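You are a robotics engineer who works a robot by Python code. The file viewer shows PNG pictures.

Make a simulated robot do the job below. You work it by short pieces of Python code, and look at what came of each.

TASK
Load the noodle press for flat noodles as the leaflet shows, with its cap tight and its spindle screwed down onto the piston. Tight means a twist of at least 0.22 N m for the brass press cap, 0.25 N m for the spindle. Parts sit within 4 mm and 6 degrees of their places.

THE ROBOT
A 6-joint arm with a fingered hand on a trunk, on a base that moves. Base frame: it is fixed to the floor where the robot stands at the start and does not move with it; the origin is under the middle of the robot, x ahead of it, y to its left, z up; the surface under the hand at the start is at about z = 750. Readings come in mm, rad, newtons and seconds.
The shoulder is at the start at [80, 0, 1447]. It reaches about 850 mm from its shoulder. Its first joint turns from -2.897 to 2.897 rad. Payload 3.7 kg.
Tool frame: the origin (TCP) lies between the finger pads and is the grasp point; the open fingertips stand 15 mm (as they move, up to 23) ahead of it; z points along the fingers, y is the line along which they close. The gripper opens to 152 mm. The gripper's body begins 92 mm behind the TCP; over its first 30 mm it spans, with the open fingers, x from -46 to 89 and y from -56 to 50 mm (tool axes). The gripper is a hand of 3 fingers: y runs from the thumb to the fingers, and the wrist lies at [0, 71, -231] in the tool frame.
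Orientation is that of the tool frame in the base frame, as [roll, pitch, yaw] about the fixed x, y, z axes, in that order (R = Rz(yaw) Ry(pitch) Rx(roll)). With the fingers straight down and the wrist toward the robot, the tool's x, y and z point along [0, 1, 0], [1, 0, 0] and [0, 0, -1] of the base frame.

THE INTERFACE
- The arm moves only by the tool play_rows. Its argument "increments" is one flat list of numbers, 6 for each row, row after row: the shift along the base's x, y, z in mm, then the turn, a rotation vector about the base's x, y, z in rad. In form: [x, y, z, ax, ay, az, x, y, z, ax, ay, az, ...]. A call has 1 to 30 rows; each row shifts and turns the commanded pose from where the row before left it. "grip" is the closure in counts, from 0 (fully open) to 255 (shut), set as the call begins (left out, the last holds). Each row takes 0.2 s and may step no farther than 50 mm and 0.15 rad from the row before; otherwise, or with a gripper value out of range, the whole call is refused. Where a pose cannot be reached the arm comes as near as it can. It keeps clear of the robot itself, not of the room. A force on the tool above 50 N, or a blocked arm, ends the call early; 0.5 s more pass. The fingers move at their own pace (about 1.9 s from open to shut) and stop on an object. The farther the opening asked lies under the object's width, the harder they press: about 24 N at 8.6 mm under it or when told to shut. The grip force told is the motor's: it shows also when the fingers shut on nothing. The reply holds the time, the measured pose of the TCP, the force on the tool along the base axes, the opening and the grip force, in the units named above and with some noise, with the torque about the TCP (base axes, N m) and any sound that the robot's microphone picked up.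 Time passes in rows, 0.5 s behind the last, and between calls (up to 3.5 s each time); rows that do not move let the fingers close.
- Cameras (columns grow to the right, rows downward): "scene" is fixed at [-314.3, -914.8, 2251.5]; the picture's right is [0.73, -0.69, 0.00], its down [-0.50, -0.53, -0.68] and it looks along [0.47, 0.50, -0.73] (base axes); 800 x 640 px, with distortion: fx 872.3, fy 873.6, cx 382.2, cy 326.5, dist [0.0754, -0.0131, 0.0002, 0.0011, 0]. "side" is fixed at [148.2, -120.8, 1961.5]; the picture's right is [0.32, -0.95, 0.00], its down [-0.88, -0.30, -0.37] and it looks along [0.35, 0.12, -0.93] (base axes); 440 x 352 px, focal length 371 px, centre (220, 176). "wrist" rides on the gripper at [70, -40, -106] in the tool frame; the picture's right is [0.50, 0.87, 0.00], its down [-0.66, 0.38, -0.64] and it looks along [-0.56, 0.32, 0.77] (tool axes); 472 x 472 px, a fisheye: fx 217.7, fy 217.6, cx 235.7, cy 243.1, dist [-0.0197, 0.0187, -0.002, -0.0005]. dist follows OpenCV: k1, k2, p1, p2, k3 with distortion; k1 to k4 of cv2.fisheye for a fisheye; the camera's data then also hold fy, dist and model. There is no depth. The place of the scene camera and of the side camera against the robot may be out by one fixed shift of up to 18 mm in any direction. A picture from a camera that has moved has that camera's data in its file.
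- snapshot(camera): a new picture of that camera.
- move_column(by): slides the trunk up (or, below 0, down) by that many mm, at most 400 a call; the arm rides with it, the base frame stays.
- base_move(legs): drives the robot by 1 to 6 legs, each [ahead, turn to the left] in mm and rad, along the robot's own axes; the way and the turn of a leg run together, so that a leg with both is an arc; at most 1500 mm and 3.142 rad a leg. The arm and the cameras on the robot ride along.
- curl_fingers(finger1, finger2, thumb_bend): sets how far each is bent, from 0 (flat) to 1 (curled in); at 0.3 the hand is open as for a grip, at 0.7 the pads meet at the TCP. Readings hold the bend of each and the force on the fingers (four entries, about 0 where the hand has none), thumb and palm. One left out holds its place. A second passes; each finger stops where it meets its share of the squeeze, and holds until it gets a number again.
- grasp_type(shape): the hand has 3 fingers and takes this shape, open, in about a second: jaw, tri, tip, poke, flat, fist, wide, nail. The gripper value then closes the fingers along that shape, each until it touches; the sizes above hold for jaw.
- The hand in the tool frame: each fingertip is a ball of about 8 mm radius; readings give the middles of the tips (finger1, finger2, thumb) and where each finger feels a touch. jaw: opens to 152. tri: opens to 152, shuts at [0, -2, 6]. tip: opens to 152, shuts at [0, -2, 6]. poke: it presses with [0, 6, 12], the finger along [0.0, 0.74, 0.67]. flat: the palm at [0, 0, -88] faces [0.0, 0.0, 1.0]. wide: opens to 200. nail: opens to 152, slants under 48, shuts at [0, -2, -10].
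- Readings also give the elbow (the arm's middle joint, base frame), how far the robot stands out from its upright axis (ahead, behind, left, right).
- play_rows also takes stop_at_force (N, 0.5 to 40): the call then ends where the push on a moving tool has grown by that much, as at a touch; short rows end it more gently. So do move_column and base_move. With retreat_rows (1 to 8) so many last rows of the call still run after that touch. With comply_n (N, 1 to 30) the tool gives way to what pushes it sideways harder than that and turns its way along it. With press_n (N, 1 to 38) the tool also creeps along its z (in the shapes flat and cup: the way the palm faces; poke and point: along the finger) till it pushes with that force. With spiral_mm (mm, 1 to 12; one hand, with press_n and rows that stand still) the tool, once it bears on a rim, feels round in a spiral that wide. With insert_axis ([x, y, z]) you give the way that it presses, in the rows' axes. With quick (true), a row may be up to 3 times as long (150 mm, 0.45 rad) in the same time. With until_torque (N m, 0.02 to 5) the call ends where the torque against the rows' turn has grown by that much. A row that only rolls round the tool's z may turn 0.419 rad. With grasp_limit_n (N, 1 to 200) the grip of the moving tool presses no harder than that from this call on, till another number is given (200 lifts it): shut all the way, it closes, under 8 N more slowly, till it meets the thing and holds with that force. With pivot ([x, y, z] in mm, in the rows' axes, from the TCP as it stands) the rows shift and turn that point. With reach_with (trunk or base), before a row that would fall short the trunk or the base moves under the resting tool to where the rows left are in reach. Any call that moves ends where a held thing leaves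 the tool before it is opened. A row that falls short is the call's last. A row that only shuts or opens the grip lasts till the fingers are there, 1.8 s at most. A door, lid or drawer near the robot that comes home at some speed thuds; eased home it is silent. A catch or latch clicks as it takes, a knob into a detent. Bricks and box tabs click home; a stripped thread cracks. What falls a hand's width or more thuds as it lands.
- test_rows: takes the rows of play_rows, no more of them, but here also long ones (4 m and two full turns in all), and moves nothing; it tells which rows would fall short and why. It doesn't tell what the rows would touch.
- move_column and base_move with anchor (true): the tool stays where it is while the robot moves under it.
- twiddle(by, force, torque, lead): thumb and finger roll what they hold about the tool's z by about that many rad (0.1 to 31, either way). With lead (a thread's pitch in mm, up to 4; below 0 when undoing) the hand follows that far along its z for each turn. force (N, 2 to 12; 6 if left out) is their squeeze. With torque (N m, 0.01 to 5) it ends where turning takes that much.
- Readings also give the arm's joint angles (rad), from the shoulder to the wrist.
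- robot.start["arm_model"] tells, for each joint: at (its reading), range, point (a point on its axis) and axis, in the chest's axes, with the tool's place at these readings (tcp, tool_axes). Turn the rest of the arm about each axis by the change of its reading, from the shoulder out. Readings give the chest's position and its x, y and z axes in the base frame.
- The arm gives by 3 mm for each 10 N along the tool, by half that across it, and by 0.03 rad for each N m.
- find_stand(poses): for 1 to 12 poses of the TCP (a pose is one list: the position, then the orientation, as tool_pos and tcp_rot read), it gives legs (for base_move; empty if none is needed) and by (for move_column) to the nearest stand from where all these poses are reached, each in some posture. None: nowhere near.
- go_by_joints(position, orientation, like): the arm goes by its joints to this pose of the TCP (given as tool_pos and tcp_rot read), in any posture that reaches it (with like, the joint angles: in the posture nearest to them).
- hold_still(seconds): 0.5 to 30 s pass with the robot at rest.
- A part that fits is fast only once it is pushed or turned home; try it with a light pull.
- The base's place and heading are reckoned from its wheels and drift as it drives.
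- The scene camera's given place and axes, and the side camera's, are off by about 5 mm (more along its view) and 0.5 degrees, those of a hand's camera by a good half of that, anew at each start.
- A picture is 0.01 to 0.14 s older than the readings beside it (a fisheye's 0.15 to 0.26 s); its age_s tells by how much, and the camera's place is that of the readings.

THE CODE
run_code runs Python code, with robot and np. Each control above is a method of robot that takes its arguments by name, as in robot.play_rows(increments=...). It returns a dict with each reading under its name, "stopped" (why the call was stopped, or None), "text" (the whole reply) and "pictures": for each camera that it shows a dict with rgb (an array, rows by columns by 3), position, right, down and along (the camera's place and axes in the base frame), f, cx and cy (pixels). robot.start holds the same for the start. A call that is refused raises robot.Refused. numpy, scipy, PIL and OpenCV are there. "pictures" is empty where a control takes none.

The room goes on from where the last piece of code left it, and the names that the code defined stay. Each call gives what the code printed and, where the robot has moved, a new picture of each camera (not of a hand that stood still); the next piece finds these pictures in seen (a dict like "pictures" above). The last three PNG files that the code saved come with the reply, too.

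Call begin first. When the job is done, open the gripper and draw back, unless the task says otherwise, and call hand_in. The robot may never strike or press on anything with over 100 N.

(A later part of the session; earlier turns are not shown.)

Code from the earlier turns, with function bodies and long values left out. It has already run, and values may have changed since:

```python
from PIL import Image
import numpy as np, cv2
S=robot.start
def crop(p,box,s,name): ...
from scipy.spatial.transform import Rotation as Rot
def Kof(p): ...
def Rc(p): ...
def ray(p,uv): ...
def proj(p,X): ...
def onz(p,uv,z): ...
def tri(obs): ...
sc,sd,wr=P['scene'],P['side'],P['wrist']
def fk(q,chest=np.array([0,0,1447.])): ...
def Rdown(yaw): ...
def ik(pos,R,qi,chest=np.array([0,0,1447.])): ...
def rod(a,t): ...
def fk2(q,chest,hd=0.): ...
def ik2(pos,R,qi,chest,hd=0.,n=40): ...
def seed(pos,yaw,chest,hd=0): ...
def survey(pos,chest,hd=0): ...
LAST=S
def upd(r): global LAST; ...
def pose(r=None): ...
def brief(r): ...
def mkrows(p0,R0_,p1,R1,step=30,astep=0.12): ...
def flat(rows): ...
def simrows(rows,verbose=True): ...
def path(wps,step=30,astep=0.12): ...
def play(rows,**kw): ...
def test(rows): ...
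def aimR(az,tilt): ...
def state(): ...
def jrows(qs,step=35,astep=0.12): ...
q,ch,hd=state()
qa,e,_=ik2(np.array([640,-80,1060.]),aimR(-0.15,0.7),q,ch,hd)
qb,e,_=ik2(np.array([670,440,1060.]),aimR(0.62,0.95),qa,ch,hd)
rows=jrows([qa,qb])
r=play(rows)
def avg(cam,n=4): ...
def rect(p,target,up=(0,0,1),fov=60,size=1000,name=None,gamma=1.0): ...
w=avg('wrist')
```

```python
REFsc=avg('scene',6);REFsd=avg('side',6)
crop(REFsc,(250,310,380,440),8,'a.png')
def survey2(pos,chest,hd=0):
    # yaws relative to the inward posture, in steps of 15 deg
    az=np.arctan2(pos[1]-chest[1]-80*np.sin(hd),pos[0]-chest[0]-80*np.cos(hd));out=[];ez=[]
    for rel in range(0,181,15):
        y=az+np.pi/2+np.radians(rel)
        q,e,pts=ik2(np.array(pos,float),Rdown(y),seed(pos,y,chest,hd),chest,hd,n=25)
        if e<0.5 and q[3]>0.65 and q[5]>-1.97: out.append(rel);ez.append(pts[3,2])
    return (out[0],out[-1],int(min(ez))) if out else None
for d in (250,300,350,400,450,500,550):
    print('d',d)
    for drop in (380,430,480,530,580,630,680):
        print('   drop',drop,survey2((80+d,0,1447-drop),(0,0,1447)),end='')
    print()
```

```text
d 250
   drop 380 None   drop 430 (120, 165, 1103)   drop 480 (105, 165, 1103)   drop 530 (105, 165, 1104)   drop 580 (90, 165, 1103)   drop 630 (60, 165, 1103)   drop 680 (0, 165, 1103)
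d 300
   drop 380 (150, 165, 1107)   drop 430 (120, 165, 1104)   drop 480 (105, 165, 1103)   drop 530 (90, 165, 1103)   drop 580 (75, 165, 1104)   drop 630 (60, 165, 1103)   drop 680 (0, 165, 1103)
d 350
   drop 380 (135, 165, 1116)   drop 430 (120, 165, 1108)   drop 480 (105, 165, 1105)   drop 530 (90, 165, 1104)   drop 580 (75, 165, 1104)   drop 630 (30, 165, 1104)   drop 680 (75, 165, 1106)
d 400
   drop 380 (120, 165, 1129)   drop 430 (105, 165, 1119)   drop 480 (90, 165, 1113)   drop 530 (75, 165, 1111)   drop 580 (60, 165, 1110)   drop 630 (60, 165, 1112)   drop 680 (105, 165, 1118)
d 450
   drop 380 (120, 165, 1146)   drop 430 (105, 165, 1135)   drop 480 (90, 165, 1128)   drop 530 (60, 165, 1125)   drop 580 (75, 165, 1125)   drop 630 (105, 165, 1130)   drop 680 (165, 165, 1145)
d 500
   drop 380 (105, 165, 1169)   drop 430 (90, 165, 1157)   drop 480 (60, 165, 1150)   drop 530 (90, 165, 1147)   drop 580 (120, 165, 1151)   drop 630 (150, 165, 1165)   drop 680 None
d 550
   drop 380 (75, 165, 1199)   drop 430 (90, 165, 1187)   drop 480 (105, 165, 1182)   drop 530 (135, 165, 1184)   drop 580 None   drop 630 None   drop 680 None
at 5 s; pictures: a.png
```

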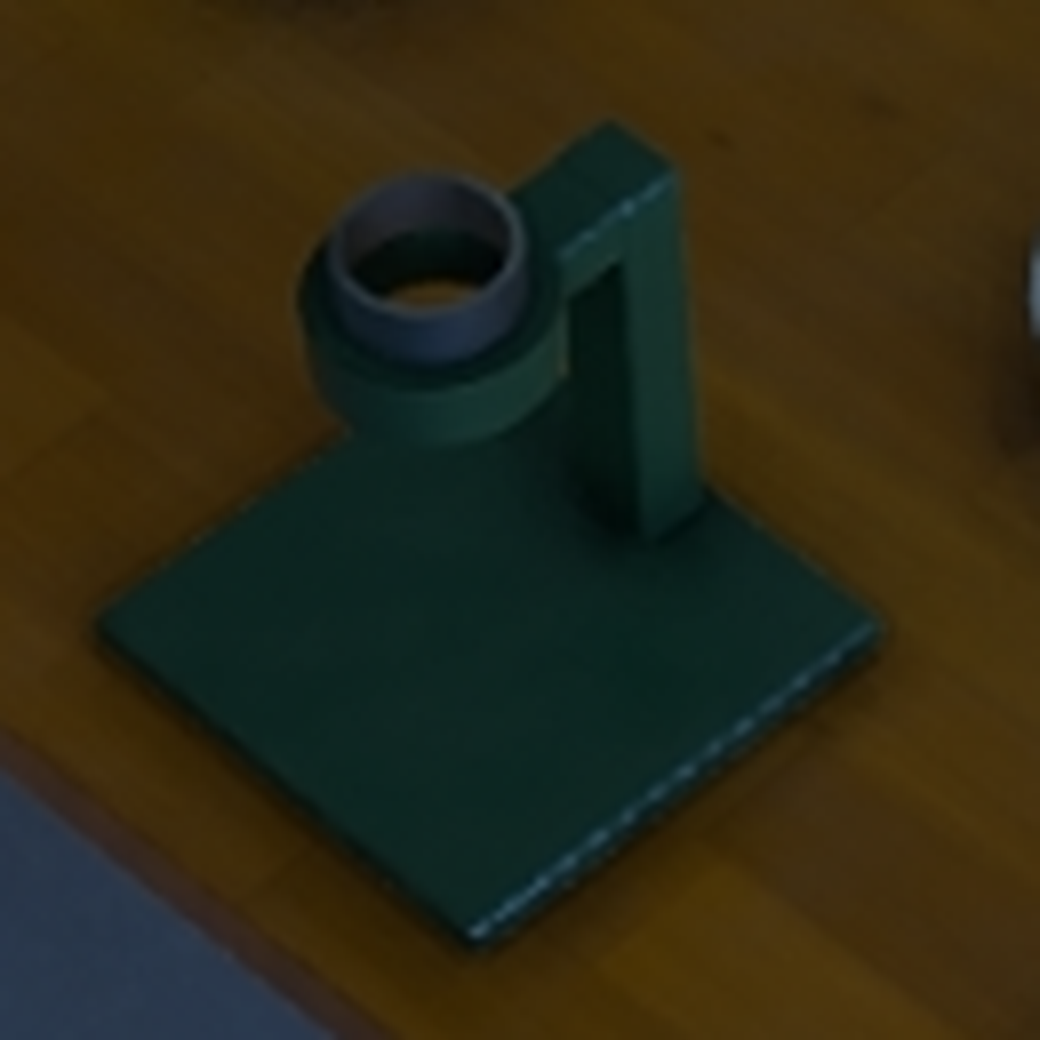

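```python
def azim(pos):
    q,ch,hd=state();return np.arctan2(pos[1]-ch[1]-80*np.sin(hd),pos[0]-ch[0]-80*np.cos(hd))
def Rrel(pos,rel): return Rdown(azim(pos)+np.pi/2+np.radians(rel))
def qfor(pos,R,qs=None):
    q,ch,hd=state();pos=np.array(pos,float)
    if qs is None: qs=seed(pos,np.arctan2(R[1,0],R[0,0]),ch,hd)
    q1,e,pts=ik2(pos,R,qs,ch,hd,n=80);print('q',np.round(q1,2).tolist(),'err %.1f'%e,'elbow',pts[3]);return q1
p1=(540,60,1030);q1=qfor(p1,Rrel(p1,140))
q,ch,hd=state()
qm=q.copy();qm[1]=1.0;qm[3]=0.95;qm[5]=-1.45;qm[0]=-0.45
rows=jrows([qm,q1],step=40,astep=0.14);print(len(rows));test(rows)
```

```text
q [-0.24, 0.43, 0.0, 1.71, -0.48, -1.61, -2.49] err 0.0 elbow [ 247.8   41.1 1149.2]
tcp path min [ 540.   60. 1030.] max [ 756.9  429.4 1205.3]
24
sim: worst err 0.1, min elbow z 1150, q end [-0.23, 0.43, 0.0, 1.71, -0.48, -1.61, -2.49]
every row is in reach
fingertips at the last pose, as now bent (base frame): [[466.0, 21.0, 1025.0], [545.0, 144.0, 1026.0], [612.0, 15.0, 1025.0]]
at 5 s; pictures: scene, wrist, side
```

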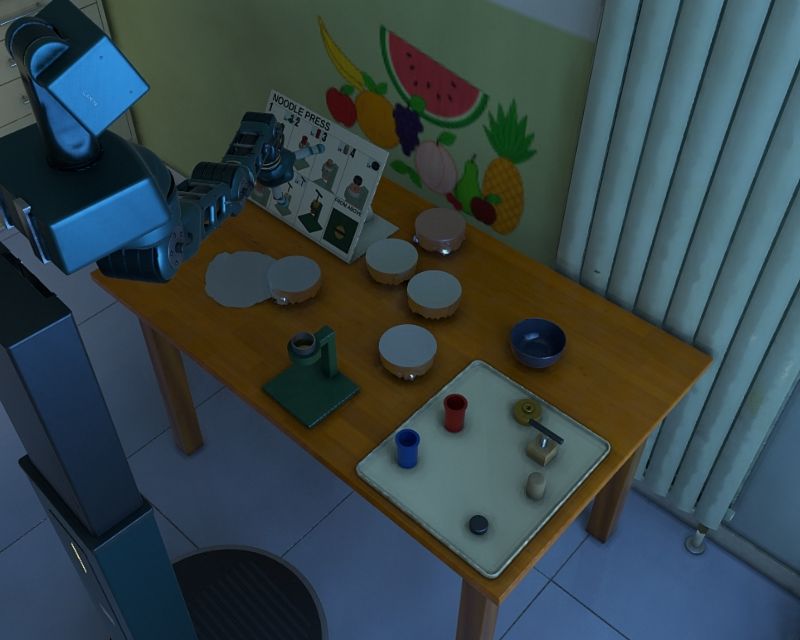

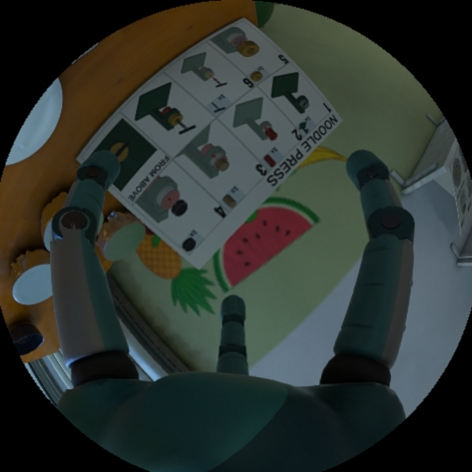

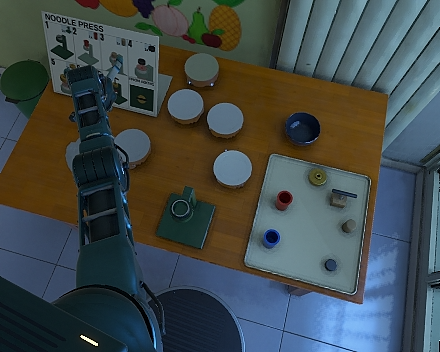

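```python
r=play(rows)
print(r['joint angles'],r['stands out'])
if not r['stopped']:
    r=upd(robot.base_move(legs=[[0,-1.0],[230,0],[0,0.75]]));print(r['text'])
```

```text
t 10.7 pos [542.0, 58.6, 1033.6] rot [3.135, 0.001, -2.136] F [0.4, -0.2, -0.8] T [0.01, 0.03, 0.03] w 152.0 ff 0.0 stop None
[-0.234, 0.435, 0.0, 1.709, -0.475, -1.613, -2.492] [626.0, 268.0, 304.0, 304.0]
t: 17.1
tool_pos: [664.2, -274.0, 1032.8]
tcp_rot: [3.136, 0.001, -2.393]
ft_force: [1.0, 0.2, -0.4]
ft_torque: [0.01, 0.0, -0.03]
width: 152.0
finger_force: 0.0
shape: jaw
bend: [0.3, 0.3, 0.3]
finger forces: [0.0, 0.0, 0.0, 0.0, 0.0, 0.1]
fingertips: [[72.8, 41.9, 6.6], [-72.9, 42.2, 5.8], [0.3, -84.1, 6.4]]
joint angles: [-0.232, 0.435, 0.0, 1.709, -0.475, -1.614, -2.492]
elbow: [377.9, -216.3, 1152.9]
trunk travel left (down, up): [-807.0, 33.0]
robot x, y, heading: [119.5, -191.9, -0.252]
stands out: [626.0, 268.0, 304.0, 304.0]
chest position: [126.0, -195.2, 1447.7]
chest axes: [[0.968, -0.2509, -0.0001], [0.2509, 0.968, 0.0003], [0.0, -0.0003, 1.0]]
at 17 s; pictures: scene, wrist, side
```

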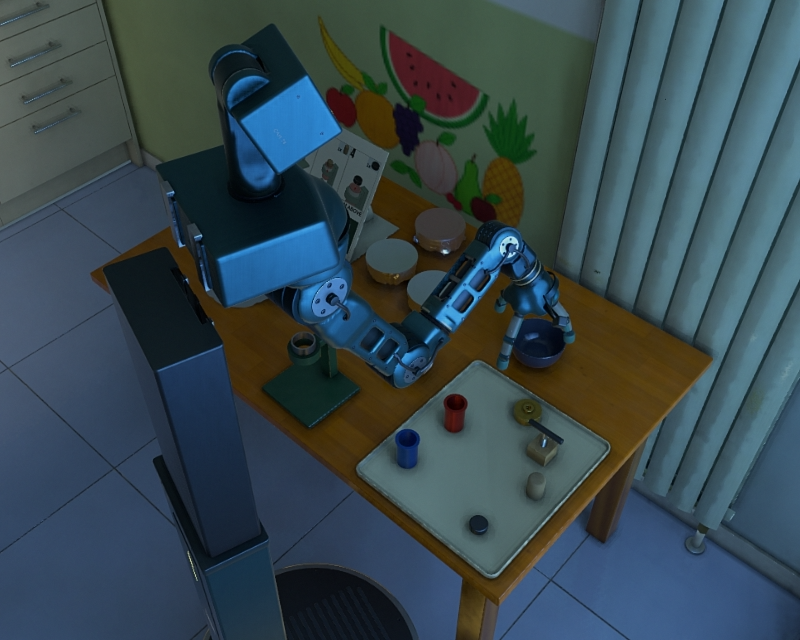

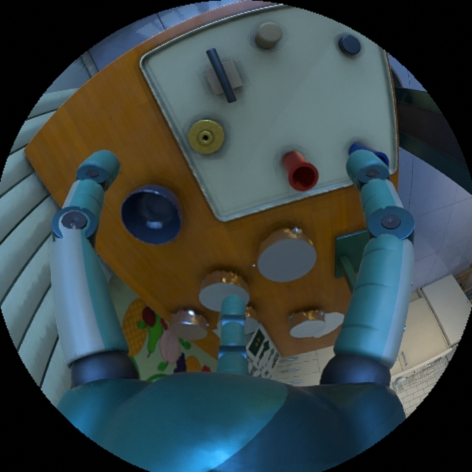

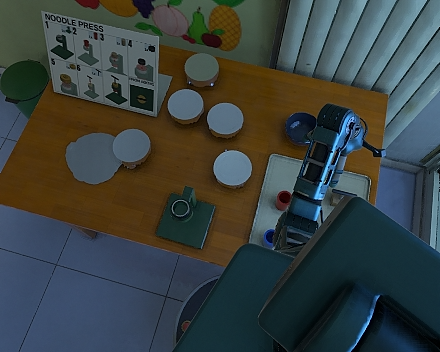

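```python
for _ in range(3):
    s=robot.snapshot(camera='wrist');p=s['pictures']['wrist'];print([k for k in s.keys()][:6],p['position'],np.round(p['along'],4).tolist(),s.get('tool_pos'),s.get('tcp_rot'))
VIEWS={}
def goto(pos,R=None,step=30,astep=0.12,check=True,**kw):
    rows=path([(pos,R)],step,astep)
    if check and simrows(rows,False)>3: simrows(rows);raise Exception('unreachable')
    return play(rows,**kw)
def view(name,n=3):
    upd(robot.hold_still(seconds=0.5))
    p=avg('wrist',n);p['tool']=pose();VIEWS[name]=p;return p
red=np.array([573,-200,820.])
goto((590,-215,930),Rrel(red,160));view('r0')
goto((573,-200,870),Rrel(red,160));view('r1')
goto((573,-200,870),Rrel(red,120));view('r2')
goto((573,-200,870),Rrel(red,85));view('r3')
print(LAST['text'])
def sheet(ims,name,cols=2):
    h,w=ims[0].shape[:2];rows_=int(np.ceil(len(ims)/cols));o=np.zeros((h*rows_,w*cols,3),np.uint8)
    for i,im in enumerate(ims): o[i//cols*h:(i//cols+1)*h,i%cols*w:(i%cols+1)*w]=im
    Image.fromarray(o).save(name)
sheet([rect(VIEWS[k],(573,-200,795),fov=40,size=600,gamma=0.7)['rgb'] for k in ('r0','r1','r2','r3')],'a.png')
```

```text
['stopped', 'text', 'taken', 'pictures'] [ 642.5 -352.9 1138. ] [0.1864, 0.6197, -0.7624] None None
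['stopped', 'text', 'taken', 'pictures'] [ 642.5 -352.9 1138. ] [0.1864, 0.6197, -0.7624] None None
['stopped', 'text', 'taken', 'pictures'] [ 642.5 -352.9 1138. ] [0.1864, 0.6197, -0.7624] None None
t 18.5 pos [590.4, -215.0, 930.2] rot [3.138, -0.003, -1.874] F [-0.7, 0.4, -0.3] T [0.01, -0.01, 0.03] w 152.0 ff 0.1 stop None
t 19.9 pos [572.3, -199.8, 869.5] rot [-3.138, 0.003, -1.887] F [0.5, -0.1, -0.4] T [-0.01, 0.0, -0.01] w 152.0 ff 0.0 stop None
t 22.0 pos [573.9, -198.3, 869.2] rot [-3.134, 0.001, -2.583] F [0.4, -0.1, 0.0] T [-0.02, -0.02, 0.03] w 152.0 ff 0.0 stop None
t 24.2 pos [573.5, -199.3, 870.8] rot [3.135, 0.006, 3.092] F [-0.3, 0.3, -0.2] T [0.0, 0.01, 0.03] w 152.0 ff 0.0 stop None
t: 24.7
tool_pos: [573.7, -199.3, 870.4]
tcp_rot: [3.135, 0.006, 3.092]
ft_force: [0.3, -0.4, -0.6]
mean force: [0.12, 0.17, -0.01]
ft_torque: [0.02, -0.01, 0.02]
width: 152.0
finger_force: 0.1
shape: jaw
bend: [0.3, 0.3, 0.3]
finger forces: [0.0, 0.0, 0.0, 0.0, 0.0, 0.0]
fingertips: [[72.8, 41.9, 6.6], [-72.9, 42.2, 5.8], [0.3, -84.1, 6.4]]
joint angles: [-0.473, 0.257, 0.0, 1.36, -0.679, -1.772, -1.388]
elbow: [317.3, -185.3, 1126.5]
trunk travel left (down, up): [-807.0, 33.0]
robot x, y, heading: [119.5, -191.9, -0.254]
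stands out: [512.0, 268.0, 304.0, 304.0]
chest position: [125.5, -193.8, 1446.9]
chest axes: [[0.9679, -0.2515, -0.0001], [0.2515, 0.9679, -0.0001], [0.0001, 0.0001, 1.0]]
at 25 s; pictures: scene, wrist, side, a.png
```

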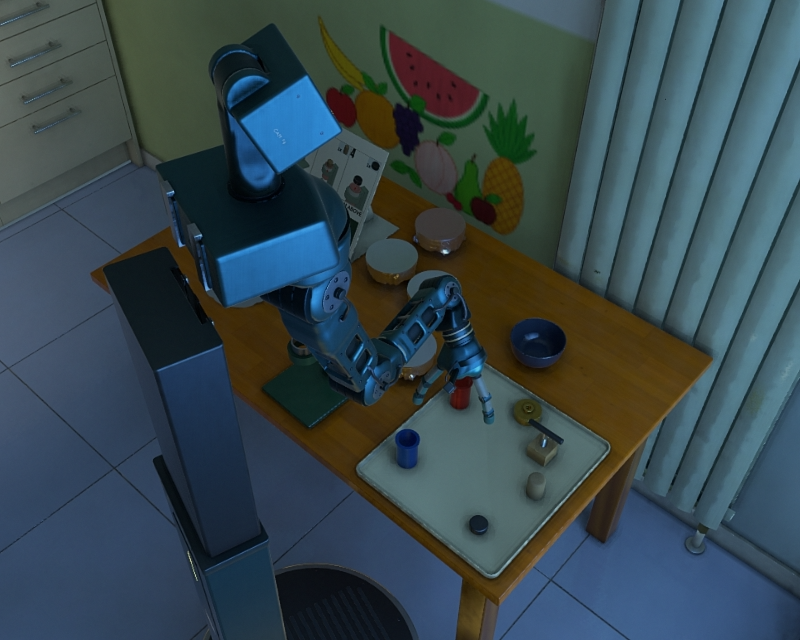

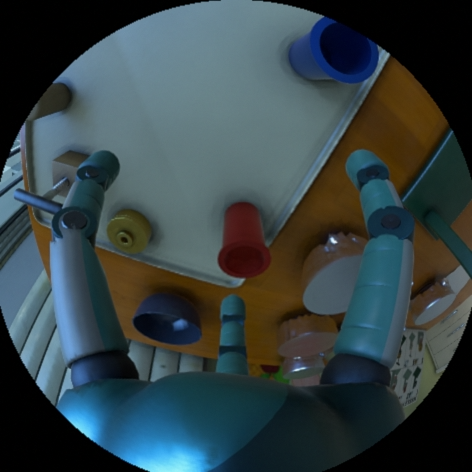

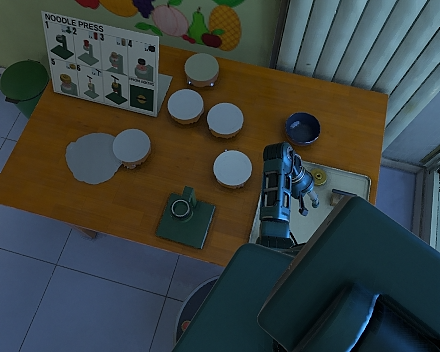

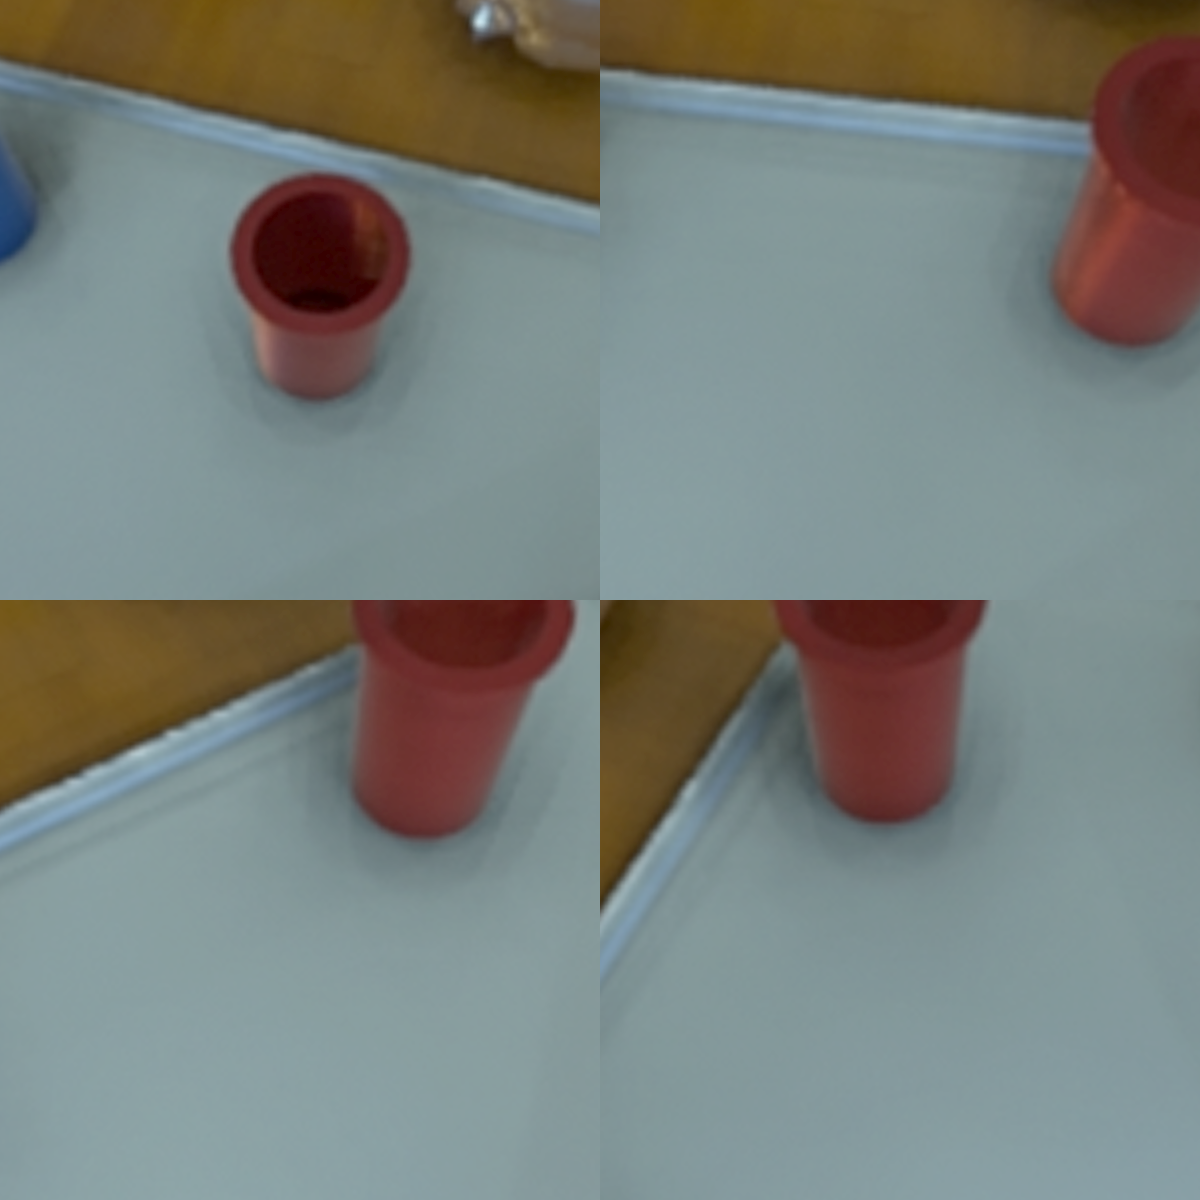

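```python
s1=avg('scene',4)
sheet([np.array(crop(REFsc,(350,340,630,590),3,'t.png')),np.array(crop(s1,(350,340,630,590),3,'t.png'))],'b.png')
sheet([cv2.resize(VIEWS[k]['rgb'],None,fx=1.5,fy=1.5,interpolation=cv2.INTER_CUBIC) for k in ('r0','r1','r2','r3')],'c.png')
RV={k:rect(VIEWS[k],(600,-185,800),fov=45,size=600,gamma=0.7) for k in ('r0','r1','r2','r3')}
sheet([RV[k]['rgb'] for k in RV],'a.png')
import os;os.remove('t.png')
```

```text
at 25 s; pictures: b.png, c.png, a.png
```

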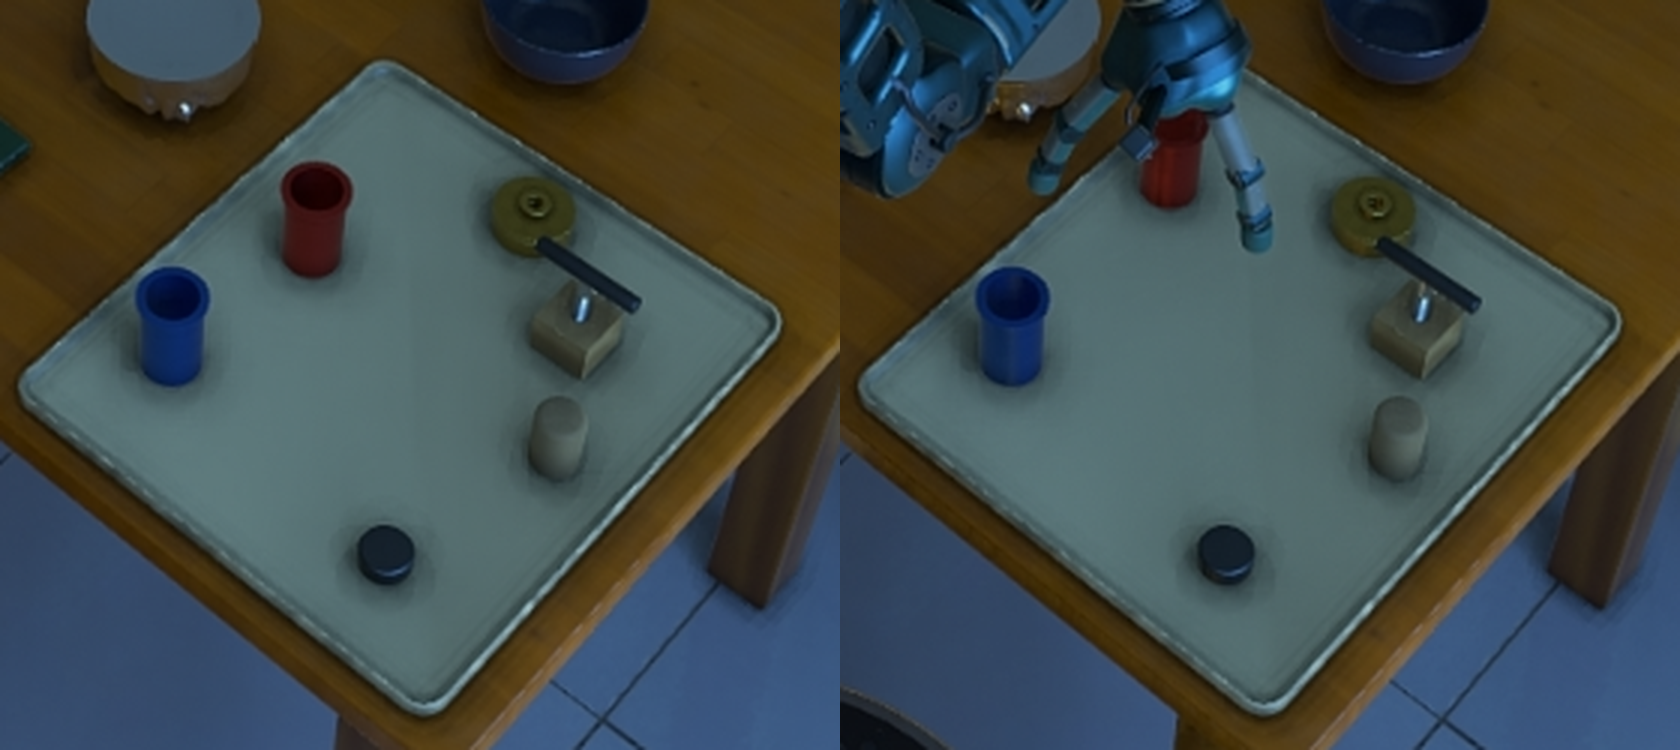

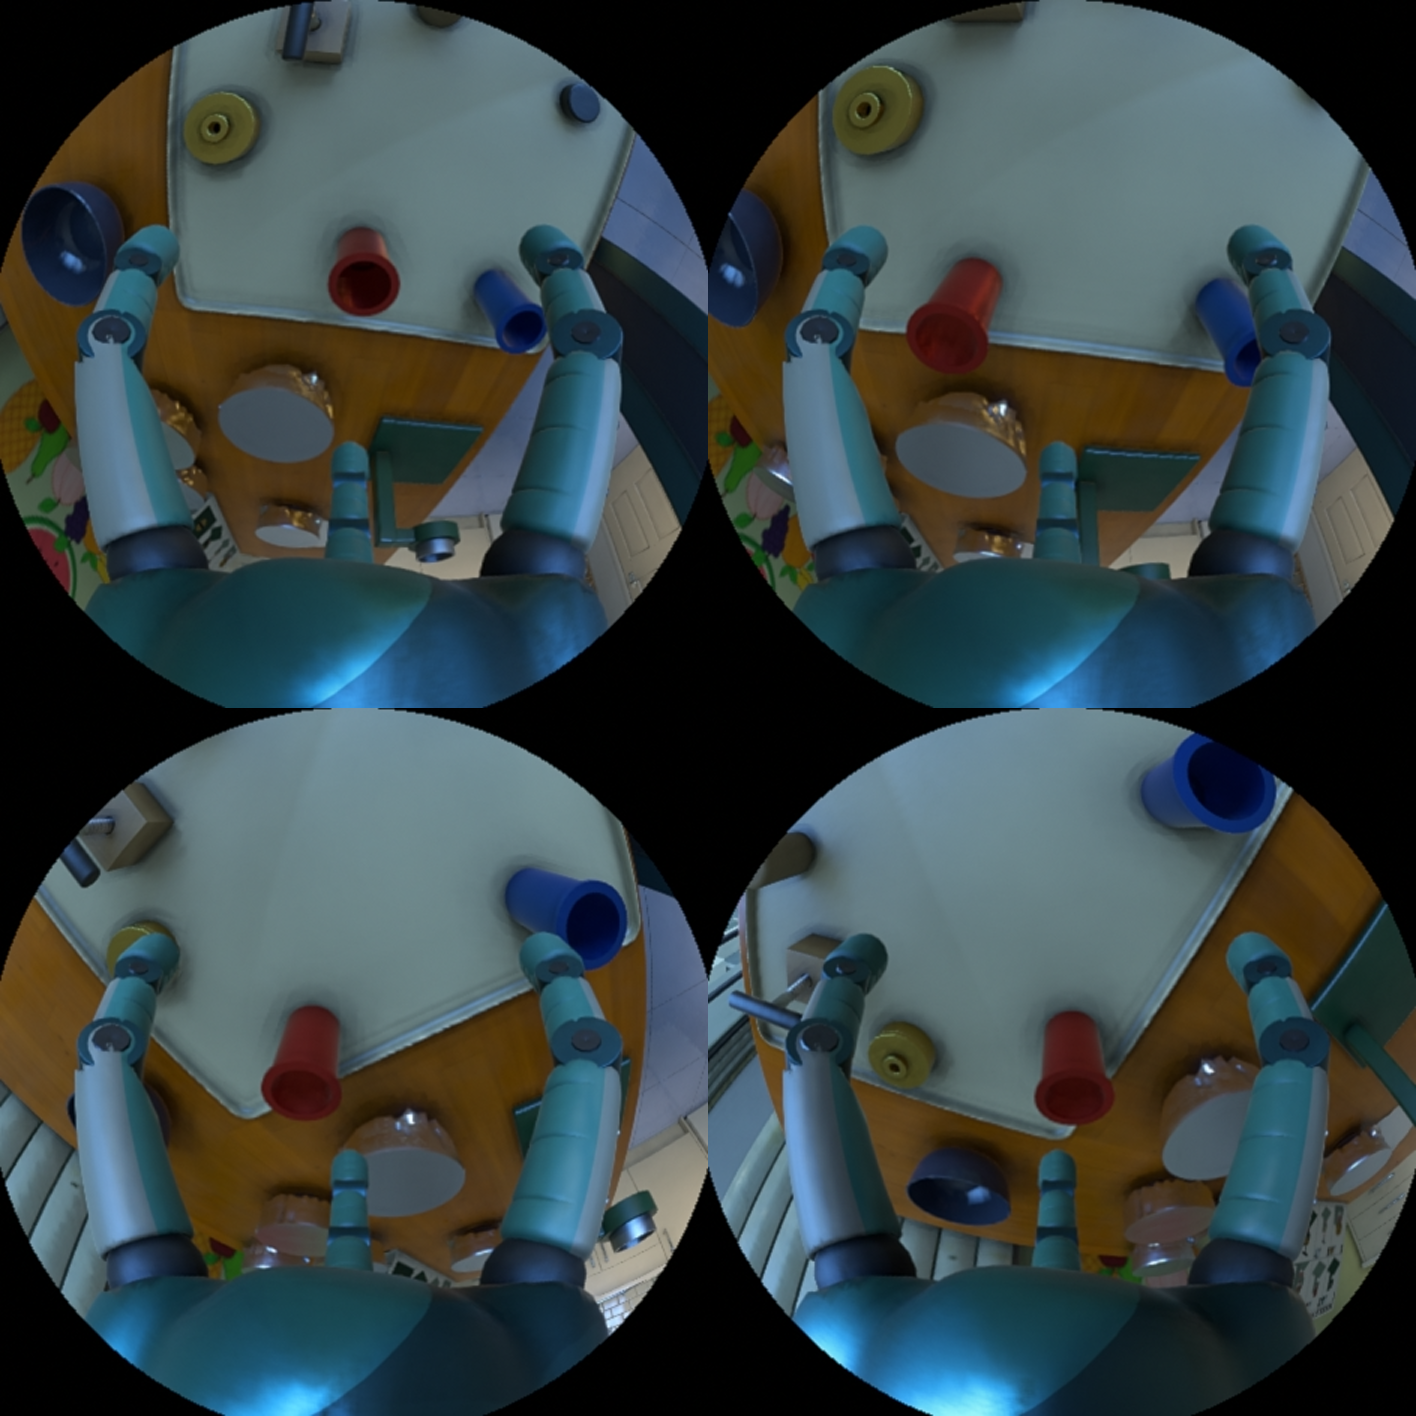

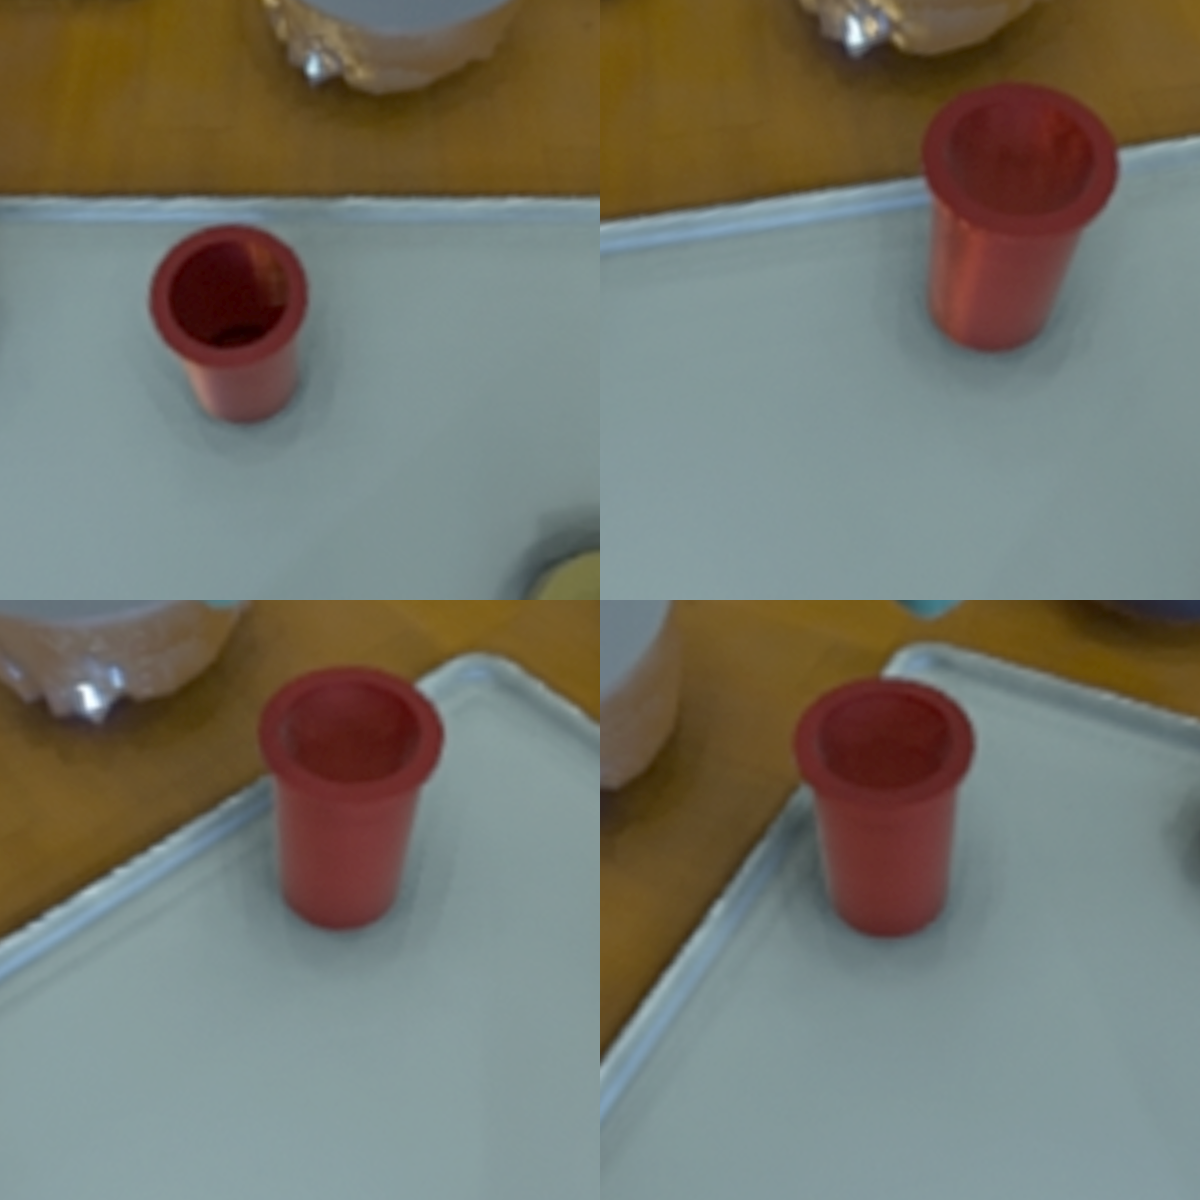

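```python
def meanpose(ps):
    return np.mean([p[0] for p in ps],0),Rot.from_matrix([p[1] for p in ps]).mean().as_matrix()
def view(name,n=3):
    ps=[];tl=[]
    for _ in range(n):
        upd(robot.hold_still(seconds=0.5));tl.append(pose())
        ps.append(robot.snapshot(camera='wrist')['pictures']['wrist'])
    p=dict(ps[-1]);p['rgb']=np.mean([x['rgb'] for x in ps],0).round().astype(np.uint8)
    for k in ('position','right','down','along'): p[k]=np.mean([x[k] for x in ps],0)
    p['tool']=meanpose(tl);p['tips']=np.array(LAST['fingertips']);VIEWS[name]=p
    p['sd']=(np.std([t[0] for t in tl],0),np.std([x['position'] for x in ps],0))
    return p
print(tri([(RV['r1'],(420,153)),(RV['r2'],(351,131)),(RV['r3'],(284,139))]))
red=tri([(RV['r1'],(420,153)),(RV['r2'],(351,131)),(RV['r3'],(284,139))])[0]
CAMT=np.array([70,-40,-106.])
R=Rrel(red,85)
goto(red+[0,0,50],R);view('r4')
goto(red+[0,0,50],Rrel(red,125));view('r5')
R=Rrel(red,165)
goto(red+[0,0,50],R);view('r6')
off=R@CAMT;goto(red+[-off[0]*.9,-off[1]*.9,55],R);view('r7')
for k in VIEWS:
    p=VIEWS[k];t,Rt=p['tool'];print(k,Rt.T@(p['position']-t),np.round(Rt.T@p['along'],4).tolist(),p.get('sd'))
RV={k:rect(VIEWS[k],red-[0,0,20],up=(0,0,1),fov=40,size=600,gamma=0.6) for k in ('r4','r5','r6','r7')}
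sheet([RV[k]['rgb'] for k in RV],'a.png')
```

```text
(array([ 635. , -159.9,  824.4]), [array([-0.9,  7.8]), array([-2.9,  0.4]), array([-1.5, -7.2])])
t 25.7 pos [637.9, -160.4, 874.4] rot [-3.14, -0.007, -3.106] F [0.1, 0.6, -0.1] T [0.01, 0.01, 0.0] w 152.0 ff 0.0 stop None
t 28.7 pos [634.2, -159.3, 875.3] rot [-3.139, -0.005, -2.406] F [0.2, 0.0, -0.1] T [-0.01, 0.02, 0.02] w 152.0 ff 0.1 stop None
t 32.0 pos [634.1, -160.4, 872.9] rot [3.136, 0.001, -1.702] F [-0.4, 0.0, 0.0] T [-0.02, -0.01, -0.01] w 152.0 ff 0.1 stop None
t 34.5 pos [608.0, -93.8, 879.3] rot [3.141, 0.001, -1.711] F [0.2, -0.2, -0.2] T [-0.01, 0.0, 0.02] w 152.0 ff 0.0 stop None
r0 [  71.5  -39.9 -106.4] [-0.5586, 0.319, 0.7656] None
r1 [  70.7  -40.7 -107. ] [-0.5585, 0.3208, 0.765] None
r2 [  68.5  -42.3 -105.4] [-0.5597, 0.3211, 0.764] None
r3 [  69.8  -42.7 -106.6] [-0.5564, 0.3233, 0.7654] None
r4 [  70.8  -40.4 -105.1] [-0.5569, 0.3232, 0.7651] (array([0., 0., 0.]), array([0.1, 0. , 0. ]))
r5 [  71.2  -40.7 -104.3] [-0.5585, 0.3222, 0.7643] (array([0., 0., 0.]), array([0., 0., 0.]))
r6 [  71.8  -40.  -105.9] [-0.5577, 0.3238, 0.7643] (array([0., 0., 0.]), array([0., 0., 0.]))
r7 [  69.7  -39.7 -105.2] [-0.5562, 0.3242, 0.7653] (array([0., 0., 0.]), array([0., 0., 0.]))
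at 36 s; pictures: scene, wrist, side, a.png
```

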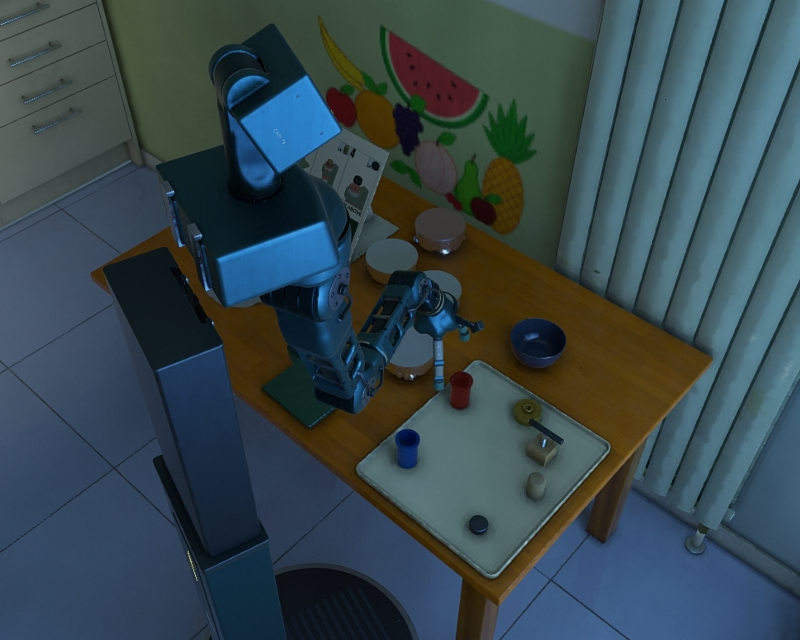

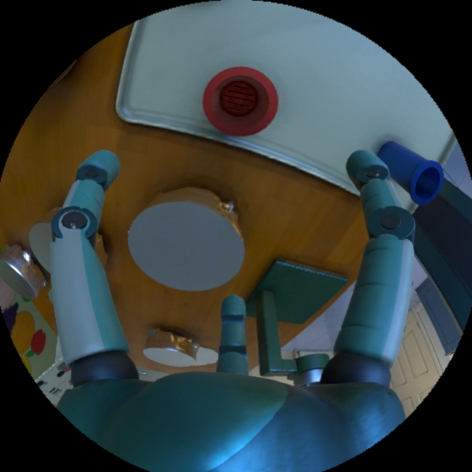

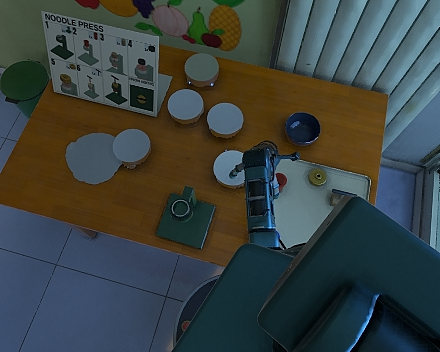

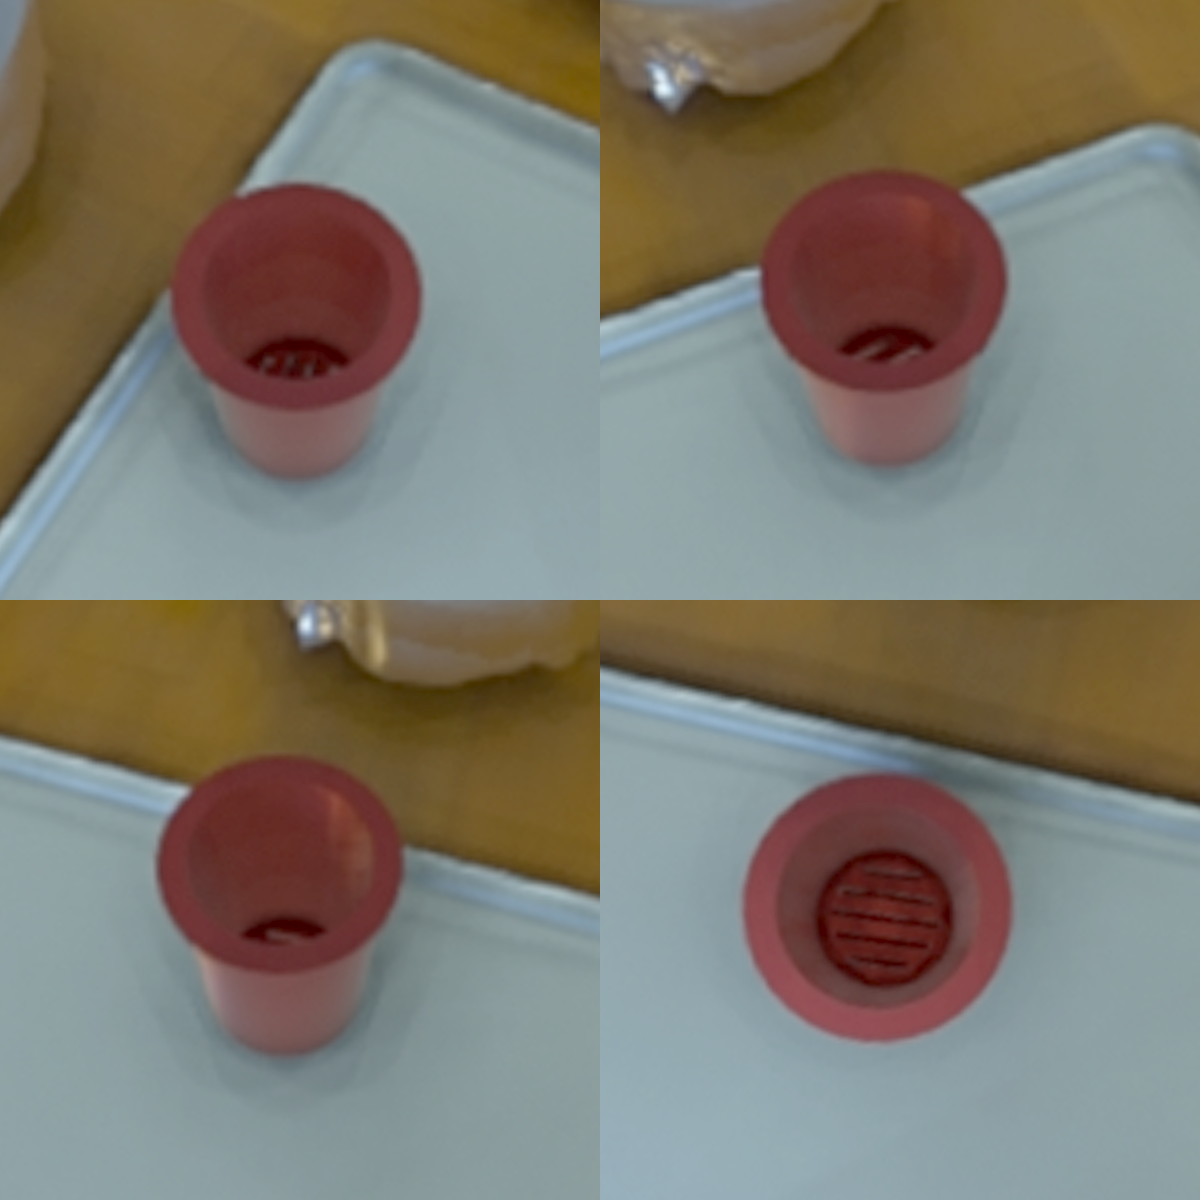

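```python
log=[];cum=np.zeros(3)
for d in [(0,0,0),(0,0,10),(0,0,10),(10,0,0),(0,-10,0),(-10,0,0),(0,10,0),(0,0,-10),(0,0,-10),(0,0,1),(0,0,1),(0,0,1),(0,0,30)]:
    r=upd(robot.play_rows(increments=list(d)+[0,0,0]+[0]*6));cum=cum+d
    p=r['pictures']['wrist'] if 'wrist' in r['pictures'] else robot.snapshot(camera='wrist')['pictures']['wrist']
    q,ch,hd=state()
    log.append((cum.copy(),np.array(r['tool_pos']),p['position'].copy(),fk2(q,ch,hd)[0]))
    print(cum,np.array(r['tool_pos'])-cum,p['position']-cum,fk2(q,np.array([125.5,-194,1447]),-0.254)[0]-cum,r['tcp_rot'],np.round(p['along'],4).tolist(),ch)
```

```text
[0. 0. 0.] [608.  -94.3 879.2] [ 637.8 -169.1  984.2] [608.3 -93.3 879.8] [3.139, 0.002, -1.711] [-0.2451, 0.5978, -0.7633] [ 125.5 -193.8 1446.9]
[ 0.  0. 10.] [607.9 -94.3 879. ] [ 638.  -170.1  985.9] [608.5 -93.2 879.9] [3.139, 0.002, -1.711] [-0.2412, 0.6002, -0.7627] [ 125.3 -193.8 1446.9]
[ 0.  0. 20.] [608.5 -93.5 879.1] [ 638.4 -169.6  986. ] [609.2 -93.2 880.5] [3.139, 0.002, -1.711] [-0.2418, 0.5988, -0.7636] [ 125.3 -193.9 1446.9]
[10.  0. 20.] [609.9 -93.6 879. ] [ 641.  -168.8  984.8] [609.2 -93.2 879.7] [3.136, 0.001, -1.712] [-0.2433, 0.5993, -0.7627] [ 125.8 -193.8 1446.9]
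[ 10. -10.  20.] [609.1 -92.9 880.2] [ 637.8 -169.   985.8] [608.  -93.3 879. ] [3.138, 0.001, -1.712] [-0.2434, 0.5992, -0.7626] [ 125.3 -194.1 1446.9]
[  0. -10.  20.] [607.3 -94.5 878.7] [ 639.6 -170.2  983.8] [608.4 -93.5 879.3] [3.138, 0.001, -1.712] [-0.2431, 0.5981, -0.7637] [ 123.9 -192.6 1446.6]
[ 0.  0. 20.] [608.7 -91.9 879.3] [ 639.4 -168.6  983.7] [608.8 -91.7 879.7] [3.138, -0.001, -1.712] [-0.2421, 0.5967, -0.7651] [ 124.2 -192.4 1446.6]
[ 0.  0. 10.] [608.6 -92.6 879.2] [ 639.3 -169.6  984.4] [609.3 -92.2 879.9] [3.138, 0.001, -1.712] [-0.2426, 0.5987, -0.7634] [ 124.3 -192.6 1446.6]
[0. 0. 0.] [608.4 -95.1 879.6] [ 640.5 -168.7  984.8] [609.1 -93.1 879.8] [3.136, -0.001, -1.712] [-0.2435, 0.5981, -0.7636] [ 124.3 -192.6 1446.6]
[0. 0. 1.] [608.2 -94.3 879.4] [ 639.5 -169.   985.1] [609.3 -93.  879.7] [3.138, 0.001, -1.712] [-0.2436, 0.5971, -0.7643] [ 124.  -192.7 1446.6]
[0. 0. 2.] [608.7 -93.5 878.8] [ 638.9 -169.2  985.1] [609.3 -92.9 879.4] [3.138, 0.001, -1.712] [-0.2432, 0.5992, -0.7627] [ 124.1 -192.7 1446.6]
[0. 0. 3.] [608.8 -93.4 879.3] [ 639.4 -170.3  984.7] [609.3 -93.2 880. ] [3.138, 0.001, -1.712] [-0.2432, 0.5989, -0.763] [ 124.1 -192.7 1446.6]
[ 0.  0. 33.] [607.5 -94.7 880.6] [ 639.7 -170.   985.9] [608.7 -94.1 880.7] [3.138, 0.001, -1.712] [-0.2426, 0.5975, -0.7643] [ 124.3 -192.7 1446.6]
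at 44 s; pictures: scene, wrist, side
```

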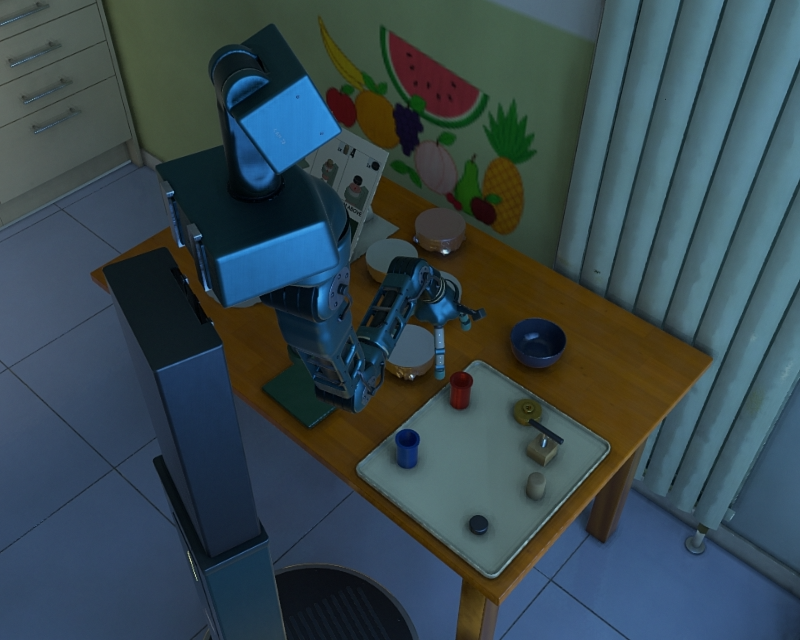

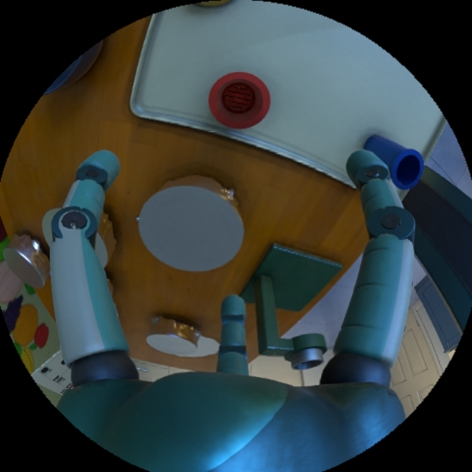

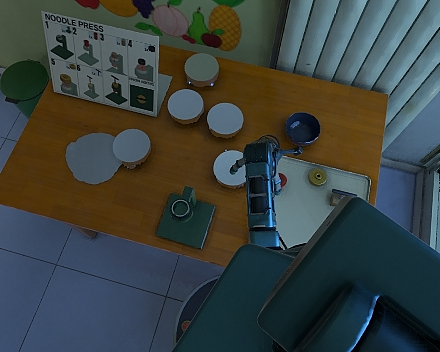

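```python
CH0=np.array([125.0,-193.6,0]);HD=-0.2535
RCT=np.array([[0.4999,0.8661,0.0],[-0.6628,0.3836,-0.6431],[-0.5574,0.3206,0.7658]])
def orth(M):
    u,s,v=np.linalg.svd(M);return u@v
# mean mount from the data
ts=[];rs=[]
for k,p in VIEWS.items():
    t,Rt=p['tool'];ts.append(Rt.T@(p['position']-t));rs.append(Rc(p)@Rt)
print(np.mean(ts,0),np.round(orth(np.mean(rs,0)),4).tolist())
RCT=orth(np.mean(rs,0));CAMT=np.array([70.3,-40.5,-105.7])
CMD=[np.mean([l[1]-l[0] for l in log],0)+cum,Rot.from_euler('xyz',[3.138,0.0008,-1.7117]).as_matrix()]
FKB=np.array([0.4,0.6,0.4])
def est(r=None,p=None):
    r=r or LAST
    t,R=pose(r);q=np.array(r['joint angles']);ch=CH0+[0,0,r['chest position'][2]]
    f=fk2(q,ch,HD);L=[(t,R),(f[0]-FKB,orth(f[1]))]
    if p is not None:
        Rt=orth(Rc(p).T@RCT);L.append((p['position']-Rt@CAMT,Rt))
    return meanpose(L)
def resync():
    CMD[0],CMD[1]=est()
def path(wps,step=30,astep=0.12):
    p,R=CMD;rows=[]
    for p1,R1 in wps:
        if R1 is None: R1=R
        rows+=mkrows(p,R,p1,R1,step,astep);p=np.array(p1,float);R=R1
    return rows
def play(rows,quiet=False,**kw):
    for i in range(0,len(rows),30):
        r=upd(robot.play_rows(increments=flat(rows[i:i+30]),**kw))
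        if r['stopped'] or 'press_n' in kw or 'comply_n' in kw: resync();break
        for x in rows[i:i+30]:
            CMD[0]=CMD[0]+np.array(x[:3]);CMD[1]=Rot.from_rotvec(x[3:]).as_matrix()@CMD[1]
    if not quiet:
        brief(r);e=est()
        print('   est-cmd',e[0]-CMD[0],np.round(Rot.from_matrix(e[1]@CMD[1].T).as_rotvec(),4).tolist(),[l for l in r['text'].split('\n') if 'sound' in l or 'heard' in l])
    return r
def view(name,n=3):
    upd(robot.hold_still(seconds=0.5))
    ps=[robot.snapshot(camera='wrist')['pictures']['wrist'] for _ in range(n)]
    p=dict(ps[-1]);p['rgb']=np.mean([x['rgb'] for x in ps],0).round().astype(np.uint8)
    p['tool']=est(LAST,p);p['cmd']=(CMD[0].copy(),CMD[1].copy());p['tips']=np.array(LAST['fingertips']);VIEWS[name]=p
    return p
ring=np.array([414,96,897.])
goto((608,-93,975));
goto(ring+[0,0,80],Rrel(ring,160));view('g0')
R=Rrel(ring,160);off=R@CAMT
goto(ring+[-off[0],-off[1],55],R);view('g1')
RV={k:rect(VIEWS[k],ring-[0,0,10],up=(0,0,1) if k!='g1' else (1,0,0),fov=50,size=700,gamma=0.6) for k in ('g0','g1')}
sheet([RV[k]['rgb'] for k in RV],'a.png')
```

```text
[  70.5  -40.8 -105.7] [[0.4994, 0.8664, -0.0007], [-0.6629, 0.3816, -0.6442], [-0.5578, 0.3222, 0.7649]]
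t 44.8 pos [608.5, -93.5, 976.4] rot [3.138, 0.0, -1.712] F [0.0, -0.6, -0.5] T [-0.02, -0.05, -0.04] w 152.0 ff 0.2 stop None
   est-cmd [-0.1 -0.2  1.1] [-0.0005, -0.0006, 0.0001] []
t 47.4 pos [413.6, 97.1, 979.1] rot [-3.141, -0.001, -0.946] F [0.0, -0.2, -0.1] T [0.01, 0.0, -0.02] w 152.0 ff 0.1 stop None
   est-cmd [-0.3  1.6  1.6] [0.0001, -0.0012, 0.0053] []
t 48.9 pos [340.4, 129.7, 953.0] rot [-3.141, -0.002, -0.948] F [0.7, 0.7, -0.8] T [0.0, -0.03, -0.03] w 152.0 ff 0.1 stop None
   est-cmd [0.1 0.4 0.8] [-0.0006, -0.0022, 0.0044] []
at 49 s; pictures: scene, wrist, side, a.png
```

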